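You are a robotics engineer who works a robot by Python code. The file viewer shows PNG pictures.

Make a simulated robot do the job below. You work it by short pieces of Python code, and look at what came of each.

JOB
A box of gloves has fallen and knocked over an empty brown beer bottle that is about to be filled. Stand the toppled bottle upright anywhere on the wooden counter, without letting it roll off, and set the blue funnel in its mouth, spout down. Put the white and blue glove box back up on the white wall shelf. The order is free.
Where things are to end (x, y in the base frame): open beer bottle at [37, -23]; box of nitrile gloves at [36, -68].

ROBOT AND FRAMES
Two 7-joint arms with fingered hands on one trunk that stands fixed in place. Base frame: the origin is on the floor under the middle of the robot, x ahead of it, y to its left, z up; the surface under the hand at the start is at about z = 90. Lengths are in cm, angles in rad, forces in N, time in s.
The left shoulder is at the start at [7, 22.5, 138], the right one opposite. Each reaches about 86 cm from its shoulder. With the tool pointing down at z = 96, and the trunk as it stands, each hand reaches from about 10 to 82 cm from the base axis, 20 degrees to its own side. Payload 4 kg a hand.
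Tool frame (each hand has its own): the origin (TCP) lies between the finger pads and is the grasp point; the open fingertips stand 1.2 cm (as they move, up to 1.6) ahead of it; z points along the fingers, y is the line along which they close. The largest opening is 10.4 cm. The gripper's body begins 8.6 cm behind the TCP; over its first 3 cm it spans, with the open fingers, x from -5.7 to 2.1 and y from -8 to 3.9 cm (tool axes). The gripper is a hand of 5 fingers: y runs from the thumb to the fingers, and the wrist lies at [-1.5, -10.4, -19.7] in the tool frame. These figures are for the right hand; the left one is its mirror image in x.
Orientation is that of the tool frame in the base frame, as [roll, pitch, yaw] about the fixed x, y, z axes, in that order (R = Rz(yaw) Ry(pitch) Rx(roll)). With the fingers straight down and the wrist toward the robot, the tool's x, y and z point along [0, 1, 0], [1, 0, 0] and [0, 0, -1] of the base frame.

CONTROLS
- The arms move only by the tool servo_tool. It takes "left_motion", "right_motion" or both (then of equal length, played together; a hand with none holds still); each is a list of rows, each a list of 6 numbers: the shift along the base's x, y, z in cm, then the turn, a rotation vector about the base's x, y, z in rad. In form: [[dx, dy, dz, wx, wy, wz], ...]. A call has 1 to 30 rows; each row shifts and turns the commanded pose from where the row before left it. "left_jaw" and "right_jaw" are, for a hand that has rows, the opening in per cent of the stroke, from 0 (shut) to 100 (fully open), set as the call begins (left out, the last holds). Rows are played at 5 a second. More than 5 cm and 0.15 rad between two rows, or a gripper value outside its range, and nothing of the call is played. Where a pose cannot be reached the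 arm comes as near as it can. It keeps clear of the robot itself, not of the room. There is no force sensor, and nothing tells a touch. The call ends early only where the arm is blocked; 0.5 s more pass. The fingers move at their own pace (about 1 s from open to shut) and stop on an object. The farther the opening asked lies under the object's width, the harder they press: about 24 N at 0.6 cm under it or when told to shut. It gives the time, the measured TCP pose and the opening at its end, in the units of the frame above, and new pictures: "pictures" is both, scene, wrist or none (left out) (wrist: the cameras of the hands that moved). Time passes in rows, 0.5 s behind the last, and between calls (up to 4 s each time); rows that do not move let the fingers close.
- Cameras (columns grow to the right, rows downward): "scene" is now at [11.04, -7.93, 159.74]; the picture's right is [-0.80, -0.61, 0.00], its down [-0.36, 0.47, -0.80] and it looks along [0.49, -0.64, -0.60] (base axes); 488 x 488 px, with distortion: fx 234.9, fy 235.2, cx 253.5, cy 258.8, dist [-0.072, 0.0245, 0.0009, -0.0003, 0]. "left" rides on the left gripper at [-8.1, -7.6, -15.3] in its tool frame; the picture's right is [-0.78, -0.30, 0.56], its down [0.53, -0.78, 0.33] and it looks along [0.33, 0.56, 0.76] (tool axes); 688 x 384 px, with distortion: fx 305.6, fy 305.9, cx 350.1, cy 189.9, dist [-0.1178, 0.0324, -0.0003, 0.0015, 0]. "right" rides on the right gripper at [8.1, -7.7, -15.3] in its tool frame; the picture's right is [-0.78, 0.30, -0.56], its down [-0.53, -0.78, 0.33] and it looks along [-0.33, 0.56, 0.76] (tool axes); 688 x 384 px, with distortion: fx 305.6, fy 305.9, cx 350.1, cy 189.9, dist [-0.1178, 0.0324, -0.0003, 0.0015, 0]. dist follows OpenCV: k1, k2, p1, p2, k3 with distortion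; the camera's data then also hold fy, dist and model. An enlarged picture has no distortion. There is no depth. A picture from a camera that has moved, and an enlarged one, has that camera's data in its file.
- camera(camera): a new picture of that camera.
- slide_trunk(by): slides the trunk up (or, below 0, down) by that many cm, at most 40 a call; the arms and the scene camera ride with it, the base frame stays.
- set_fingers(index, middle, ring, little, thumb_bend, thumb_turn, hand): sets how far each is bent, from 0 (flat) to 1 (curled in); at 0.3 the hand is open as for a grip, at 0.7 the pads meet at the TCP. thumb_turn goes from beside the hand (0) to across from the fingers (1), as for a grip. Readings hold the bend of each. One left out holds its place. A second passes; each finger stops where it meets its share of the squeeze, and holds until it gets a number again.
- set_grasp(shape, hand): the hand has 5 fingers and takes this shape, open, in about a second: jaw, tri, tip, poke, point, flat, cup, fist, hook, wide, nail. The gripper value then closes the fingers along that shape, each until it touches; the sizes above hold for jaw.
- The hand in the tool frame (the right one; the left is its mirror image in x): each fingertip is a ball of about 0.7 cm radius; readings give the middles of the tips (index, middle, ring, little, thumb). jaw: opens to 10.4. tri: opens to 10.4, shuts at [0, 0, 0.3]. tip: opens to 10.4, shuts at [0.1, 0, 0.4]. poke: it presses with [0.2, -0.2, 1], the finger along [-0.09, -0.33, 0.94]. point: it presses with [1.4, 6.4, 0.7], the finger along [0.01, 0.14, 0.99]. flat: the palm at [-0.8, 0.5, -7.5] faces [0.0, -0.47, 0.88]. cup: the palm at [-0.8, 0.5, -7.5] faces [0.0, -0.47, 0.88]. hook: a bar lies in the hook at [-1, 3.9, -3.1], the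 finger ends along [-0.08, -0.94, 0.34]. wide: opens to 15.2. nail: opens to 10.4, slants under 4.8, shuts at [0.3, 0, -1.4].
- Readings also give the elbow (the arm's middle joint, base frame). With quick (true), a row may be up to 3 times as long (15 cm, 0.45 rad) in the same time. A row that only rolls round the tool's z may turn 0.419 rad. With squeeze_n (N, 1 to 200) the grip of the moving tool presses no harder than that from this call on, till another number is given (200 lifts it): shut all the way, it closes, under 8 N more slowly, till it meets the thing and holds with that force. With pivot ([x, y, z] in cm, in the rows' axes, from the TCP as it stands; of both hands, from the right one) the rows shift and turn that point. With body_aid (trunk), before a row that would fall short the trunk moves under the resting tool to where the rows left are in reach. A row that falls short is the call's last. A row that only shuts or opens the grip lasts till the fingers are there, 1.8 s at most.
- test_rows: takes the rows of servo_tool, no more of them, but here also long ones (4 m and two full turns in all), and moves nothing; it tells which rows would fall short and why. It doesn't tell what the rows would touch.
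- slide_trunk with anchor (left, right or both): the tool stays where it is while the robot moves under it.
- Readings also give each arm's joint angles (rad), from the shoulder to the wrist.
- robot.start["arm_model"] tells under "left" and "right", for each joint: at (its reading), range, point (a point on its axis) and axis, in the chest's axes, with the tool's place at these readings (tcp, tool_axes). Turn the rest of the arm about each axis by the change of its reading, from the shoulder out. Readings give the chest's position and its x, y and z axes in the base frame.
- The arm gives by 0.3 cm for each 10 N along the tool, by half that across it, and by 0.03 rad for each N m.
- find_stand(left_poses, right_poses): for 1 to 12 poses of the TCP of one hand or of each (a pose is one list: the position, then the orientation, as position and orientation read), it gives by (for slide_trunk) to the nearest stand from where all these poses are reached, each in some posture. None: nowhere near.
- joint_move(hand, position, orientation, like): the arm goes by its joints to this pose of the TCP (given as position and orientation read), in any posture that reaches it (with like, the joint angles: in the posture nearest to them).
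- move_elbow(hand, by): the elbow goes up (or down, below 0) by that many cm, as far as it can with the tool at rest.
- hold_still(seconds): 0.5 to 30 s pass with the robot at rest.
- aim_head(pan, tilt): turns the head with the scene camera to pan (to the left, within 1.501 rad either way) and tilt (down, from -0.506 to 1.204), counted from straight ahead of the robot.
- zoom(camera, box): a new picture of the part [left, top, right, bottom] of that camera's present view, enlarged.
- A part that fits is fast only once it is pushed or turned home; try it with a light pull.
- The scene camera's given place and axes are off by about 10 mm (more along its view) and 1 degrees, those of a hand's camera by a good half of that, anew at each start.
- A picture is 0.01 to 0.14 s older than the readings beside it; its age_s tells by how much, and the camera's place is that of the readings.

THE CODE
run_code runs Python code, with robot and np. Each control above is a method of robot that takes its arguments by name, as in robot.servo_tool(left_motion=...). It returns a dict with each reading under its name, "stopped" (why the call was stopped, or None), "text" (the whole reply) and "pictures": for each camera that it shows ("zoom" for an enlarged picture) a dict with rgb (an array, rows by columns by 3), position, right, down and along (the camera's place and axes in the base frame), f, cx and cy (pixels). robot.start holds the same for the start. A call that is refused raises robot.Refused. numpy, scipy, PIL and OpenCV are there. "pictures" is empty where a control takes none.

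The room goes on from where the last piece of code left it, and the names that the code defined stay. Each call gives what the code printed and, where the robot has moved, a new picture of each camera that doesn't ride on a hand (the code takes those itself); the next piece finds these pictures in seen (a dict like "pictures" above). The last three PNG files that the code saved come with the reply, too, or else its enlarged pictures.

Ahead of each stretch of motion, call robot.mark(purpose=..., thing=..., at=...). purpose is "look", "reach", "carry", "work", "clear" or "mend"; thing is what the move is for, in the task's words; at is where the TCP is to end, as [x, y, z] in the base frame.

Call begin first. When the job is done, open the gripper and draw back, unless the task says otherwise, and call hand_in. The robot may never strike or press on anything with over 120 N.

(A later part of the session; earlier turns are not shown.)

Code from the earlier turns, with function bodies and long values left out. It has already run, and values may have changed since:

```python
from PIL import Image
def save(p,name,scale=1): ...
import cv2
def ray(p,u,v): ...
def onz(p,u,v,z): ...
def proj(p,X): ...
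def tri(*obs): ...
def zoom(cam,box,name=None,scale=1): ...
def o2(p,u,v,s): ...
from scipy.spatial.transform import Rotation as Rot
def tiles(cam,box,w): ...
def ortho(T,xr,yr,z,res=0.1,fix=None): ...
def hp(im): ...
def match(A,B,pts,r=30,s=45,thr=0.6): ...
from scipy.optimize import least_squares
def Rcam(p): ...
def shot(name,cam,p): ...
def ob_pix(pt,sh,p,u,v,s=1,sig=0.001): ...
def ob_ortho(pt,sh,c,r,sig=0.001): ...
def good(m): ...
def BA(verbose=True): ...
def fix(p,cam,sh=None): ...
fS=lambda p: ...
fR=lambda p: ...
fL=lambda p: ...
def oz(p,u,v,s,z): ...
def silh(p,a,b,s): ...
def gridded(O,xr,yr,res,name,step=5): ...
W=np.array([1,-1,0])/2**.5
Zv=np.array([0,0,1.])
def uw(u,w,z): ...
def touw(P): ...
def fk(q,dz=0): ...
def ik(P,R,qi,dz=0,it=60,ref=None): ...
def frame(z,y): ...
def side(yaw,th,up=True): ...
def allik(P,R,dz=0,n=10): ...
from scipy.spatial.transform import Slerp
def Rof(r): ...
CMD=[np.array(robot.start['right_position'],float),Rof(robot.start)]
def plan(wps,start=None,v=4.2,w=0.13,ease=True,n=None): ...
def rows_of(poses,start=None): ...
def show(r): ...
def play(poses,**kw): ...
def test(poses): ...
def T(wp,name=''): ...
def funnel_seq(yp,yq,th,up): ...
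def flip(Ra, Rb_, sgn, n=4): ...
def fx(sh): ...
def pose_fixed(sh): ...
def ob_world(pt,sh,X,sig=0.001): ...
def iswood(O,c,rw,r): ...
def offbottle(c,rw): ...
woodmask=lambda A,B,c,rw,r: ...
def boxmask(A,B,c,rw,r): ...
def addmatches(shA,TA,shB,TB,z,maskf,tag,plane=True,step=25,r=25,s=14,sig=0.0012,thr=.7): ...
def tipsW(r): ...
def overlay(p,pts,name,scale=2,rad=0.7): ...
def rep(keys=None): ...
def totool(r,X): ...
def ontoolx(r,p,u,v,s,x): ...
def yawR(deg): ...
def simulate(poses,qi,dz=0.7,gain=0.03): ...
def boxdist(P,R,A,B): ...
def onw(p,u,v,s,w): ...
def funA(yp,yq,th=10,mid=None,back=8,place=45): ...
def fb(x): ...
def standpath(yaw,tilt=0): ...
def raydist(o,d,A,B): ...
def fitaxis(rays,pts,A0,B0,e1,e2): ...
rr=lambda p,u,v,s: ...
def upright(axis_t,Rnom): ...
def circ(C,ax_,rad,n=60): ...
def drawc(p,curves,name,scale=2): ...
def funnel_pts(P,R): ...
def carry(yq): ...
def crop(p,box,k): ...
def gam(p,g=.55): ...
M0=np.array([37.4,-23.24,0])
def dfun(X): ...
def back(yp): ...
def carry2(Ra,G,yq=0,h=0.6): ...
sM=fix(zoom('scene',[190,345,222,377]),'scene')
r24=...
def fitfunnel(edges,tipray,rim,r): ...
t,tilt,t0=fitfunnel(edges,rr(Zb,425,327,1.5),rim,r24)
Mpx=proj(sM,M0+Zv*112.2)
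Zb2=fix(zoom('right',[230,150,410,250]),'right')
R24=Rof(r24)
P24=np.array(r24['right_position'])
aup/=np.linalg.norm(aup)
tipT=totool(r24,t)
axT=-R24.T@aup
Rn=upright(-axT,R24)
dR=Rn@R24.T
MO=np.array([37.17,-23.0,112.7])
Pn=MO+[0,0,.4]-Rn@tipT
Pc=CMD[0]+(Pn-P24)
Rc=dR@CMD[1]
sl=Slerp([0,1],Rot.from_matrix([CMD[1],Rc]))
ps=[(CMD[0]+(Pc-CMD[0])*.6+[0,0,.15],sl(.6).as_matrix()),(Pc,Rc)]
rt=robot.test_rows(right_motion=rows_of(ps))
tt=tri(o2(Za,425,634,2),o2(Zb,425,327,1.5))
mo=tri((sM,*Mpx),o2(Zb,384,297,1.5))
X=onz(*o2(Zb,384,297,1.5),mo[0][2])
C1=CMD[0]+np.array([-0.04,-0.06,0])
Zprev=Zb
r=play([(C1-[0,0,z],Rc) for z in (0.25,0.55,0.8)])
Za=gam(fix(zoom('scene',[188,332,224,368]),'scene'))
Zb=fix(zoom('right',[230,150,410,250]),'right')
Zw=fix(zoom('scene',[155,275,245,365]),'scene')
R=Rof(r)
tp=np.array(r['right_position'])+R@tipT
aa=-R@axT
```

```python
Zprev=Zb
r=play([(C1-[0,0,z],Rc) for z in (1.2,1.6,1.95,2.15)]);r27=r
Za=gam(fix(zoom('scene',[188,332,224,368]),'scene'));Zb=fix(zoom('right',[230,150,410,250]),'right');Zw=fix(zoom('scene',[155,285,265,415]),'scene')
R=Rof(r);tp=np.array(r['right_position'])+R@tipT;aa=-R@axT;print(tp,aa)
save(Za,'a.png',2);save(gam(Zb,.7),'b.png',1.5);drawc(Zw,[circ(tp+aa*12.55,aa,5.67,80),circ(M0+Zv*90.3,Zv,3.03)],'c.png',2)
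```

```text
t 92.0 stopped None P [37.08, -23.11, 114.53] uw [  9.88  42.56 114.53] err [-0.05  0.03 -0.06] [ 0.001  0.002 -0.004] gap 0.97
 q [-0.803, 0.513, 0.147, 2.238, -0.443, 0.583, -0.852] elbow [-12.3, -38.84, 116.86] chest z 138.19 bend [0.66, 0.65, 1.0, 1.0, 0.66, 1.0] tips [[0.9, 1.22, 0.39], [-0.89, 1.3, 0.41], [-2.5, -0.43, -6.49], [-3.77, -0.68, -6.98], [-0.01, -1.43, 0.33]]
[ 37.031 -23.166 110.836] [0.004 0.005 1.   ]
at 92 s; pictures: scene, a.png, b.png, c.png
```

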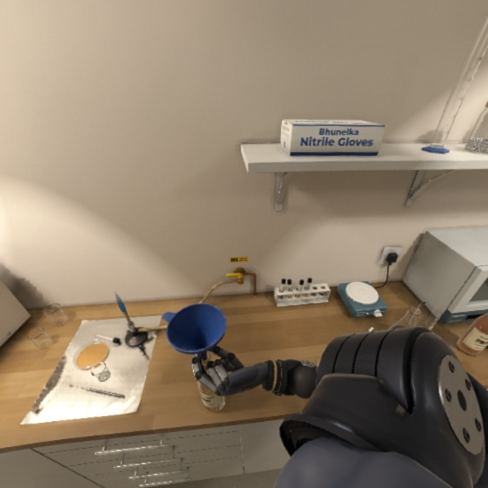

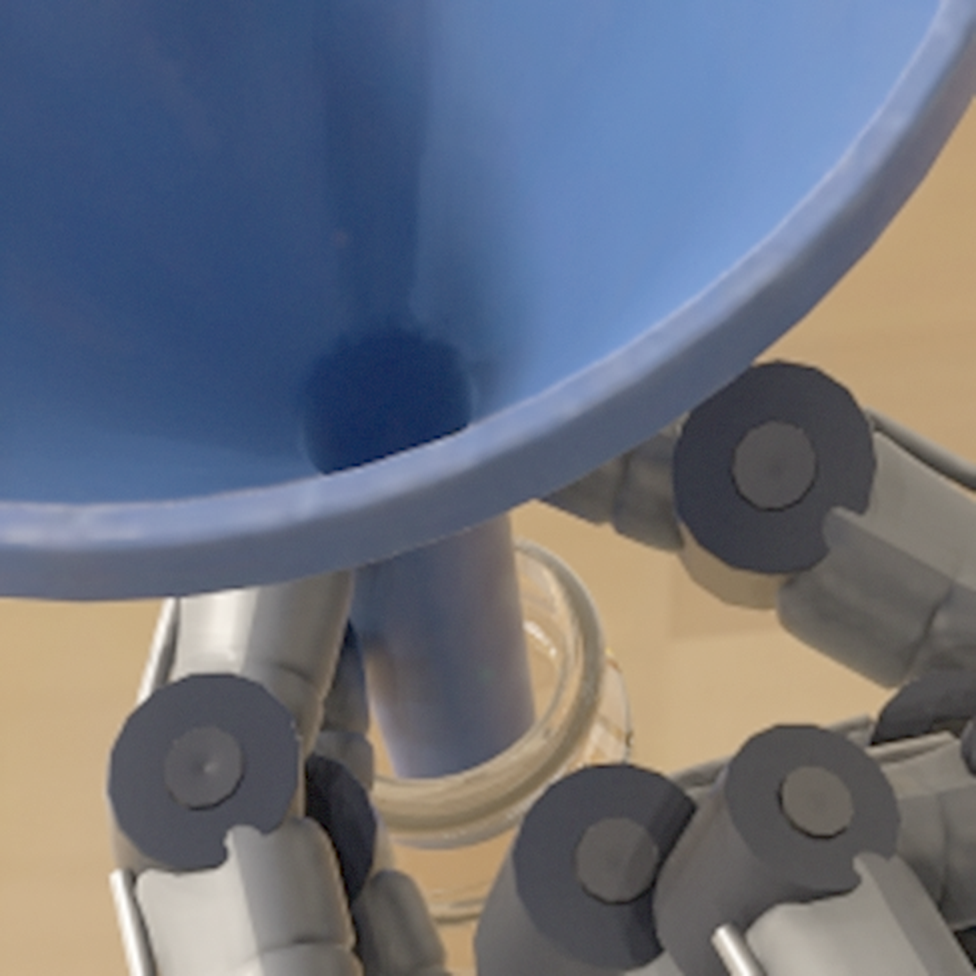

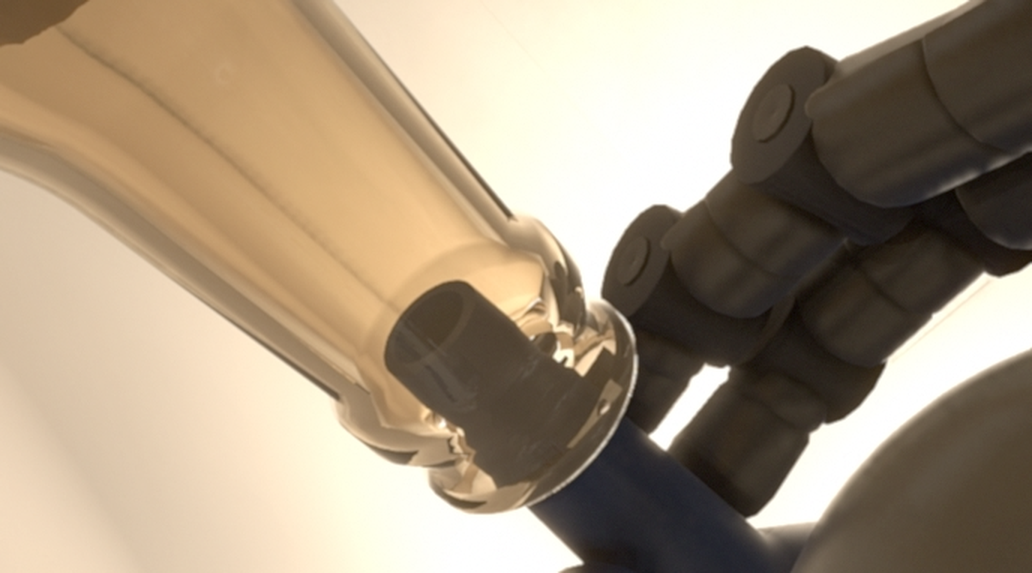

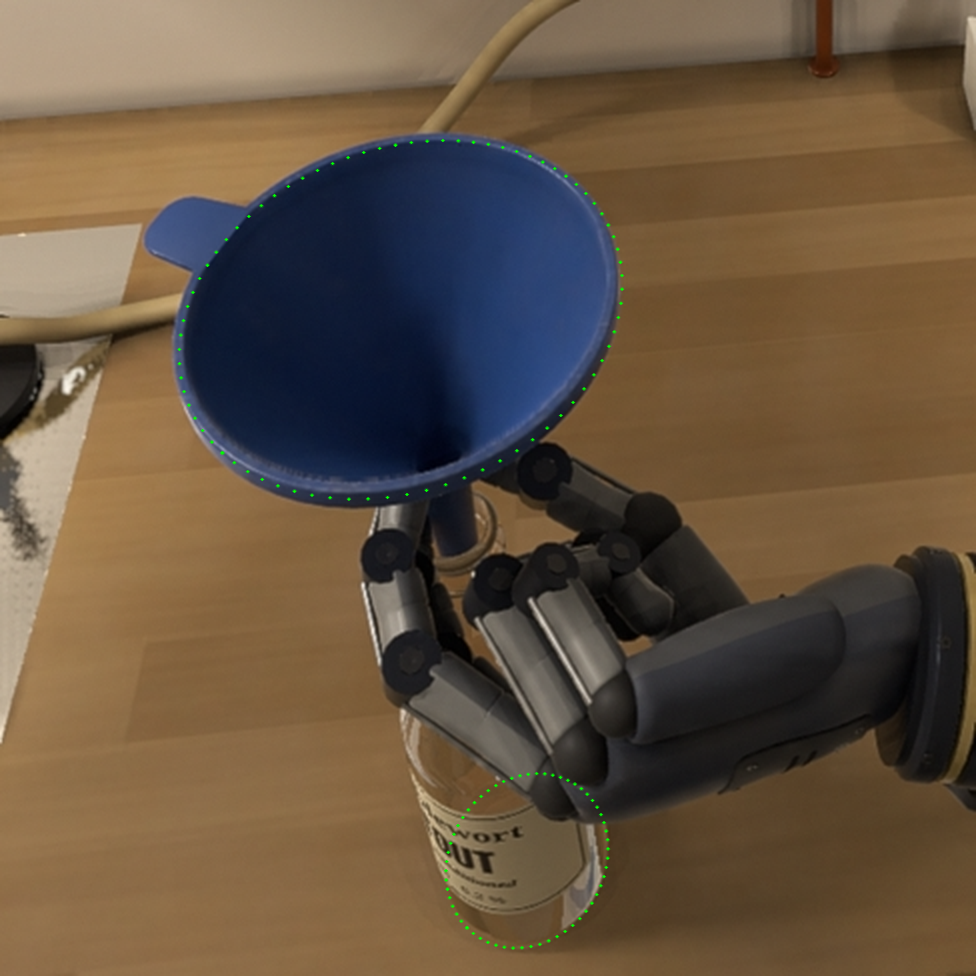

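```python
robot.mark(purpose='clear',thing='blue funnel',at=[float(x) for x in CMD[0]])
r=play([(CMD[0].copy(),Rc)]*3,right_jaw=85);r28=r
Zb=fix(zoom('right',[200,130,470,280]),'right');Zw=fix(zoom('scene',[155,285,265,415]),'scene')
save(gam(Zb,.7),'b.png',1.5);drawc(Zw,[circ(M0+Zv*120,Zv,5.67,80),circ(M0+Zv*90.3,Zv,3.03)],'c.png',2)
```

```text
t 93.9 stopped None P [37.09, -23.11, 114.56] uw [  9.89  42.57 114.56] err [-0.04  0.03 -0.03] [ 0.001  0.002 -0.003] gap 8.86
 q [-0.803, 0.515, 0.147, 2.239, -0.442, 0.583, -0.852] elbow [-12.3, -38.84, 116.86] chest z 138.19 bend [0.36, 0.36, 0.95, 0.96, 0.36, 0.98] tips [[0.94, 5.07, 0.37], [-0.94, 5.09, 0.38], [-2.52, -0.72, -5.57], [-3.72, -0.9, -6.24], [0.03, -5.18, 0.3]]
at 94 s; pictures: scene, b.png, c.png
```

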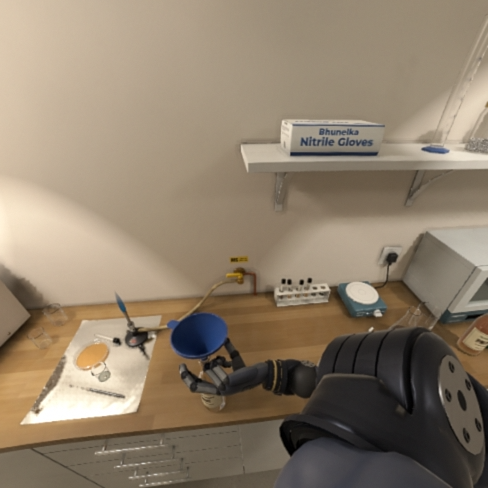

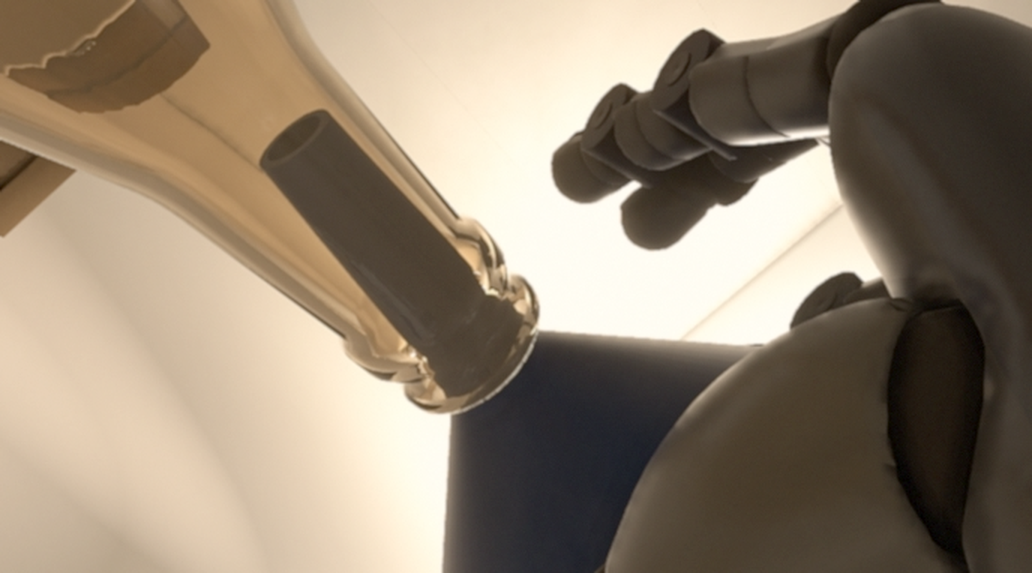

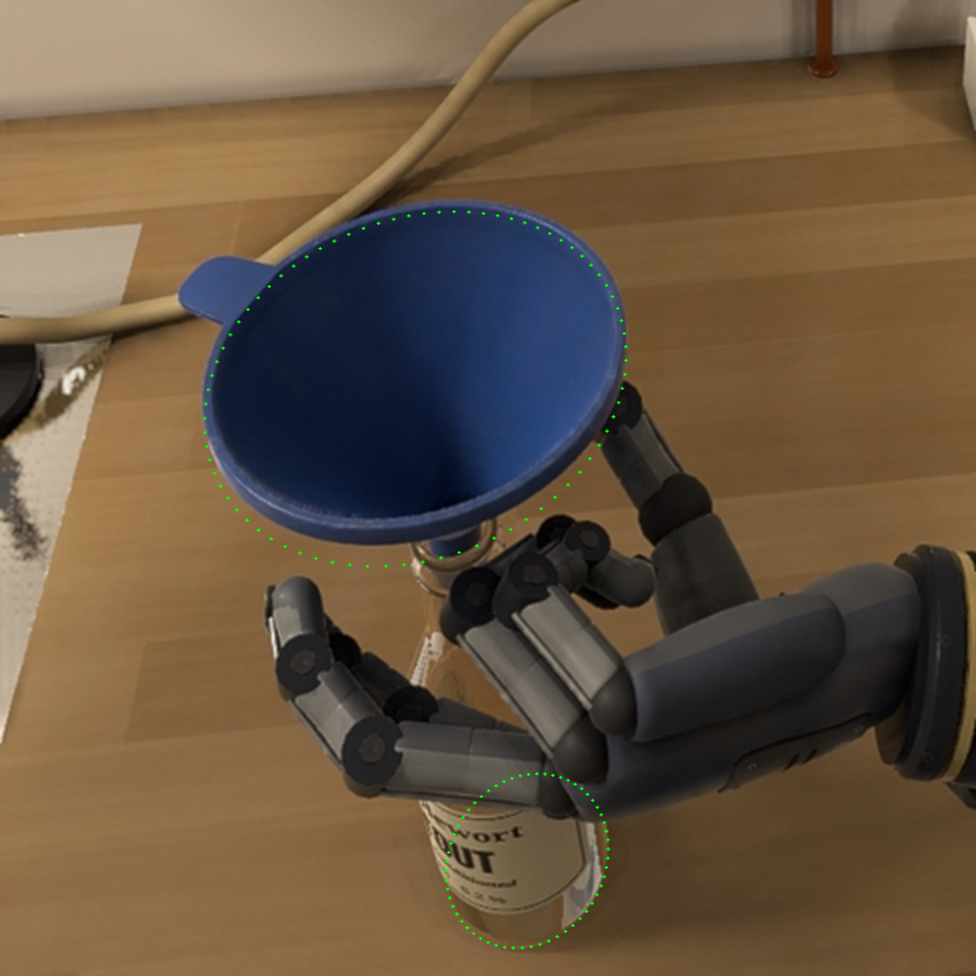

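```python
P0=CMD[0].copy();E=np.array([25,-37,112.5])
wp=[(P0+[-4,0,-1.0],Rc),(P0+[-8.5,-1,-1.8],Rc),(E,Rc)]
ps=plan(wp,v=2.5)
rt=robot.test_rows(right_motion=rows_of(ps));print(len(ps),rt['text'][:250])
if 'every row' in rt['text']:
    robot.mark(purpose='clear',thing='blue funnel',at=[float(x) for x in E])
    r=play(ps,pictures='both');r29=r
    Zw=fix(zoom('scene',[150,295,270,415]),'scene');drawc(Zw,[circ(M0+Zv*90.3,Zv,3.03)],'a.png',2)
    save(r['pictures']['right'],'b.png',1.5)
    Zx=fix(zoom('scene',[240,70,488,318],'c.png',2),'scene')
```

```text
11 every row is in reach
right fingertips at the last pose, as now bent (base frame): [[25.6, -31.9, 111.6], [25.1, -31.8, 113.3], [18.9, -37.6, 113.3], [17.9, -37.7, 114.2], [25.2, -42.1, 112.7]]
t 96.5 stopped None P [24.93, -37.16, 112.5] uw [ -8.65  43.9  112.5 ] err [-0.07 -0.16  0.  ] [-0.     0.004  0.001] gap 8.86
 q [-1.077, 0.349, 0.623, 1.963, -0.379, 1.239, -0.742] elbow [-19.17, -34.74, 122.22] chest z 138.15 bend [0.36, 0.36, 0.95, 0.96, 0.36, 0.98] tips [[0.94, 5.07, 0.37], [-0.94, 5.09, 0.38], [-2.46, -0.76, -5.5], [-3.62, -0.78, -6.17], [0.03, -5.18, 0.3]]
at 97 s; pictures: scene, a.png, b.png, c.png
```

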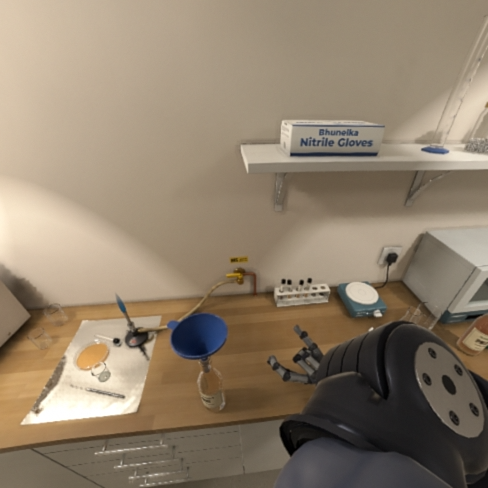

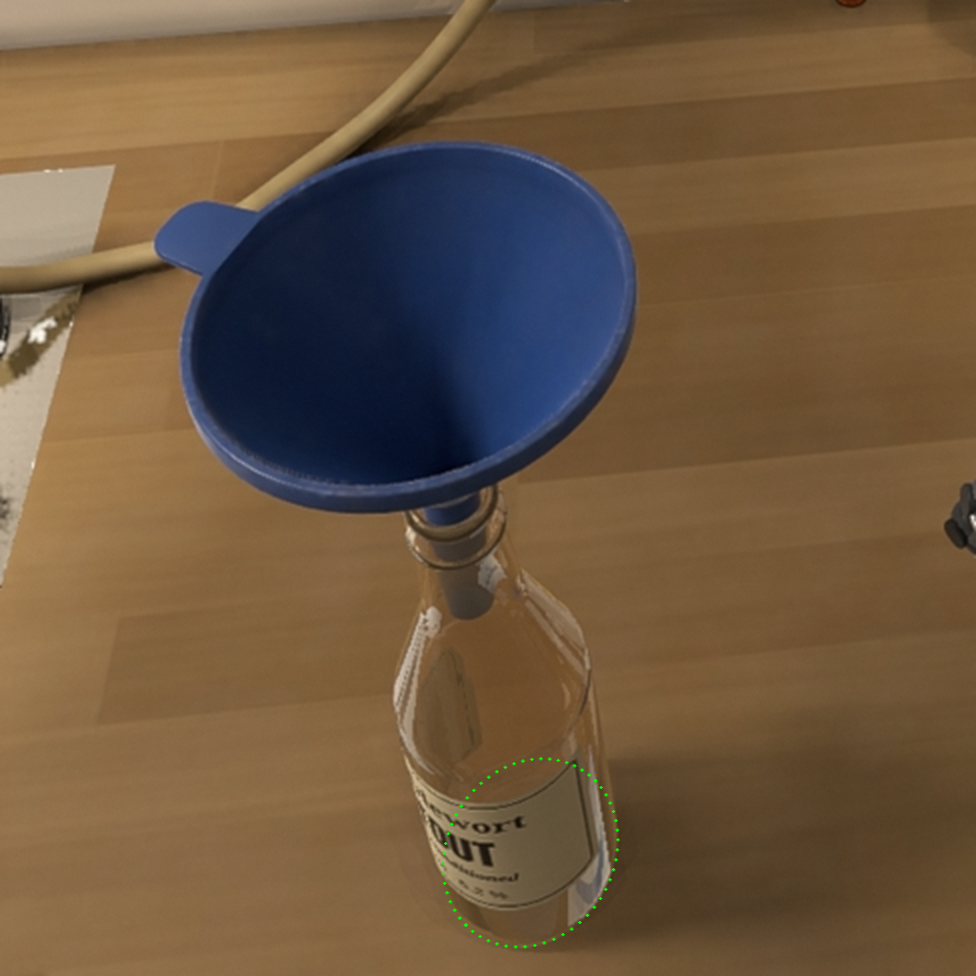

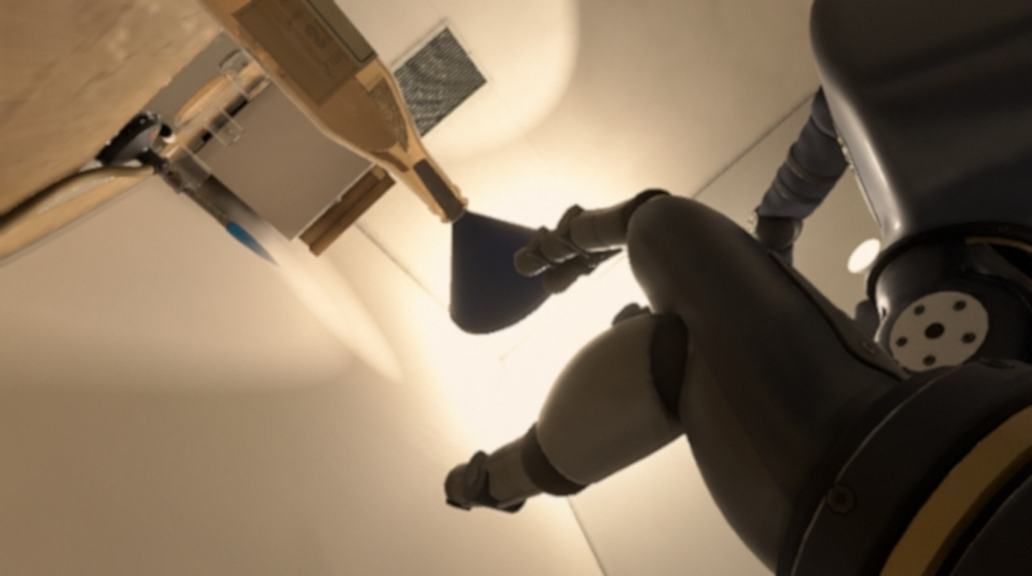

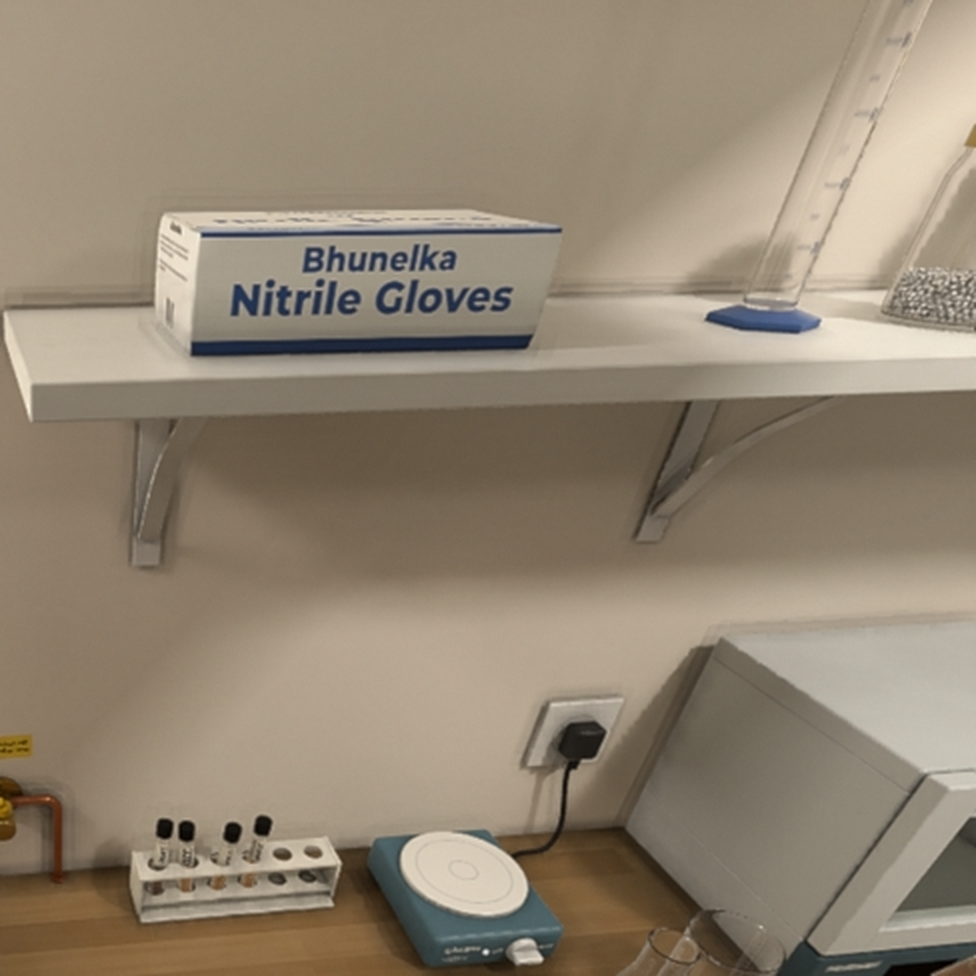

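```python
b=fix(zoom('right',[240,70,400,240]),'right');save(gam(b,.7),'b.png',1.5)
lz=fix(zoom('left',[590,230,688,330]),'left');save(lz,'c.png',1.5)
rim=[rr(Zw,*uv,2) for uv in ((440,142),(560,165),(636,270),(182,350),(300,180),(235,455),(340,492),(520,440),(605,365))]
def f(x):
    a=np.array([x[0],x[1],1.]);a/=np.linalg.norm(a);C=M0+Zv*112.65+a*x[2];res=[]
    for o,d in rim:
        X=o+d*((C-o)@a)/(d@a);res.append(np.linalg.norm(X-C)-5.69)
    return np.array(res)
s=least_squares(f,[0,0,7.4]);print('lean deg',np.degrees(np.arctan(np.hypot(*s.x[:2]))),s.x,'spout depth',12.55-s.x[2],s.fun.round(2))
A=oz(Zx,191,355,2,147.85);B=oz(Zx,527,348,2,147.85);print('box front corners',touw(A),touw(B),'centre',((A+B)/2+5.8*W).round(1))
```

```text
lean deg 5.201289160005612 [ 0.07  -0.058  7.634] spout depth 4.915722541943135 [-0.06 -0.04  0.08 -0.03  0.08  0.    0.07 -0.09  0.01]
box front corners [-12.36  68.76 147.85] [-33.57  68.12 147.85] centre [ 36.3 -68.7 147.8]
at 97 s; pictures: b.png, c.png
```

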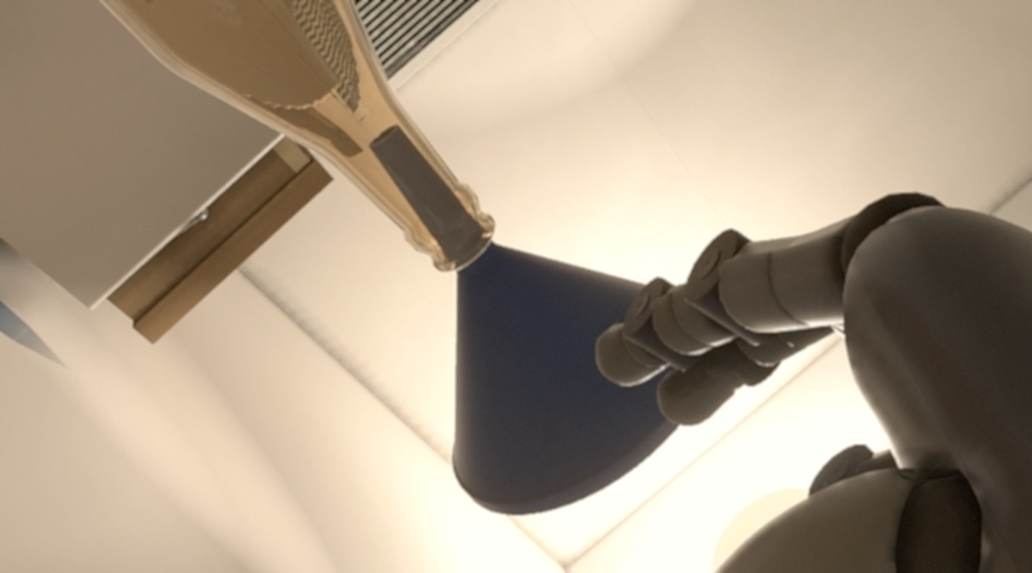

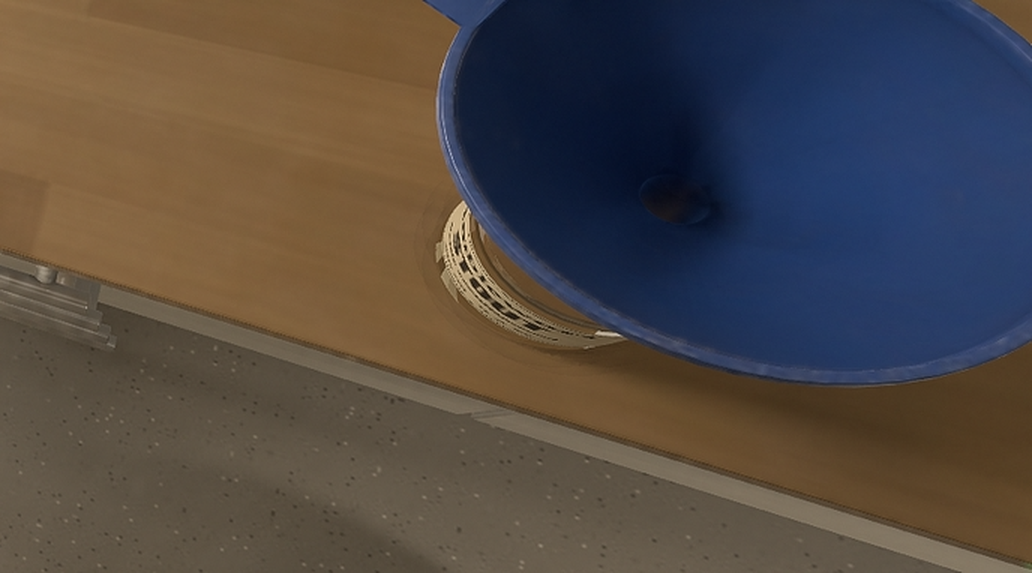

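Request:
hand_in()

```text
Handed in.
```

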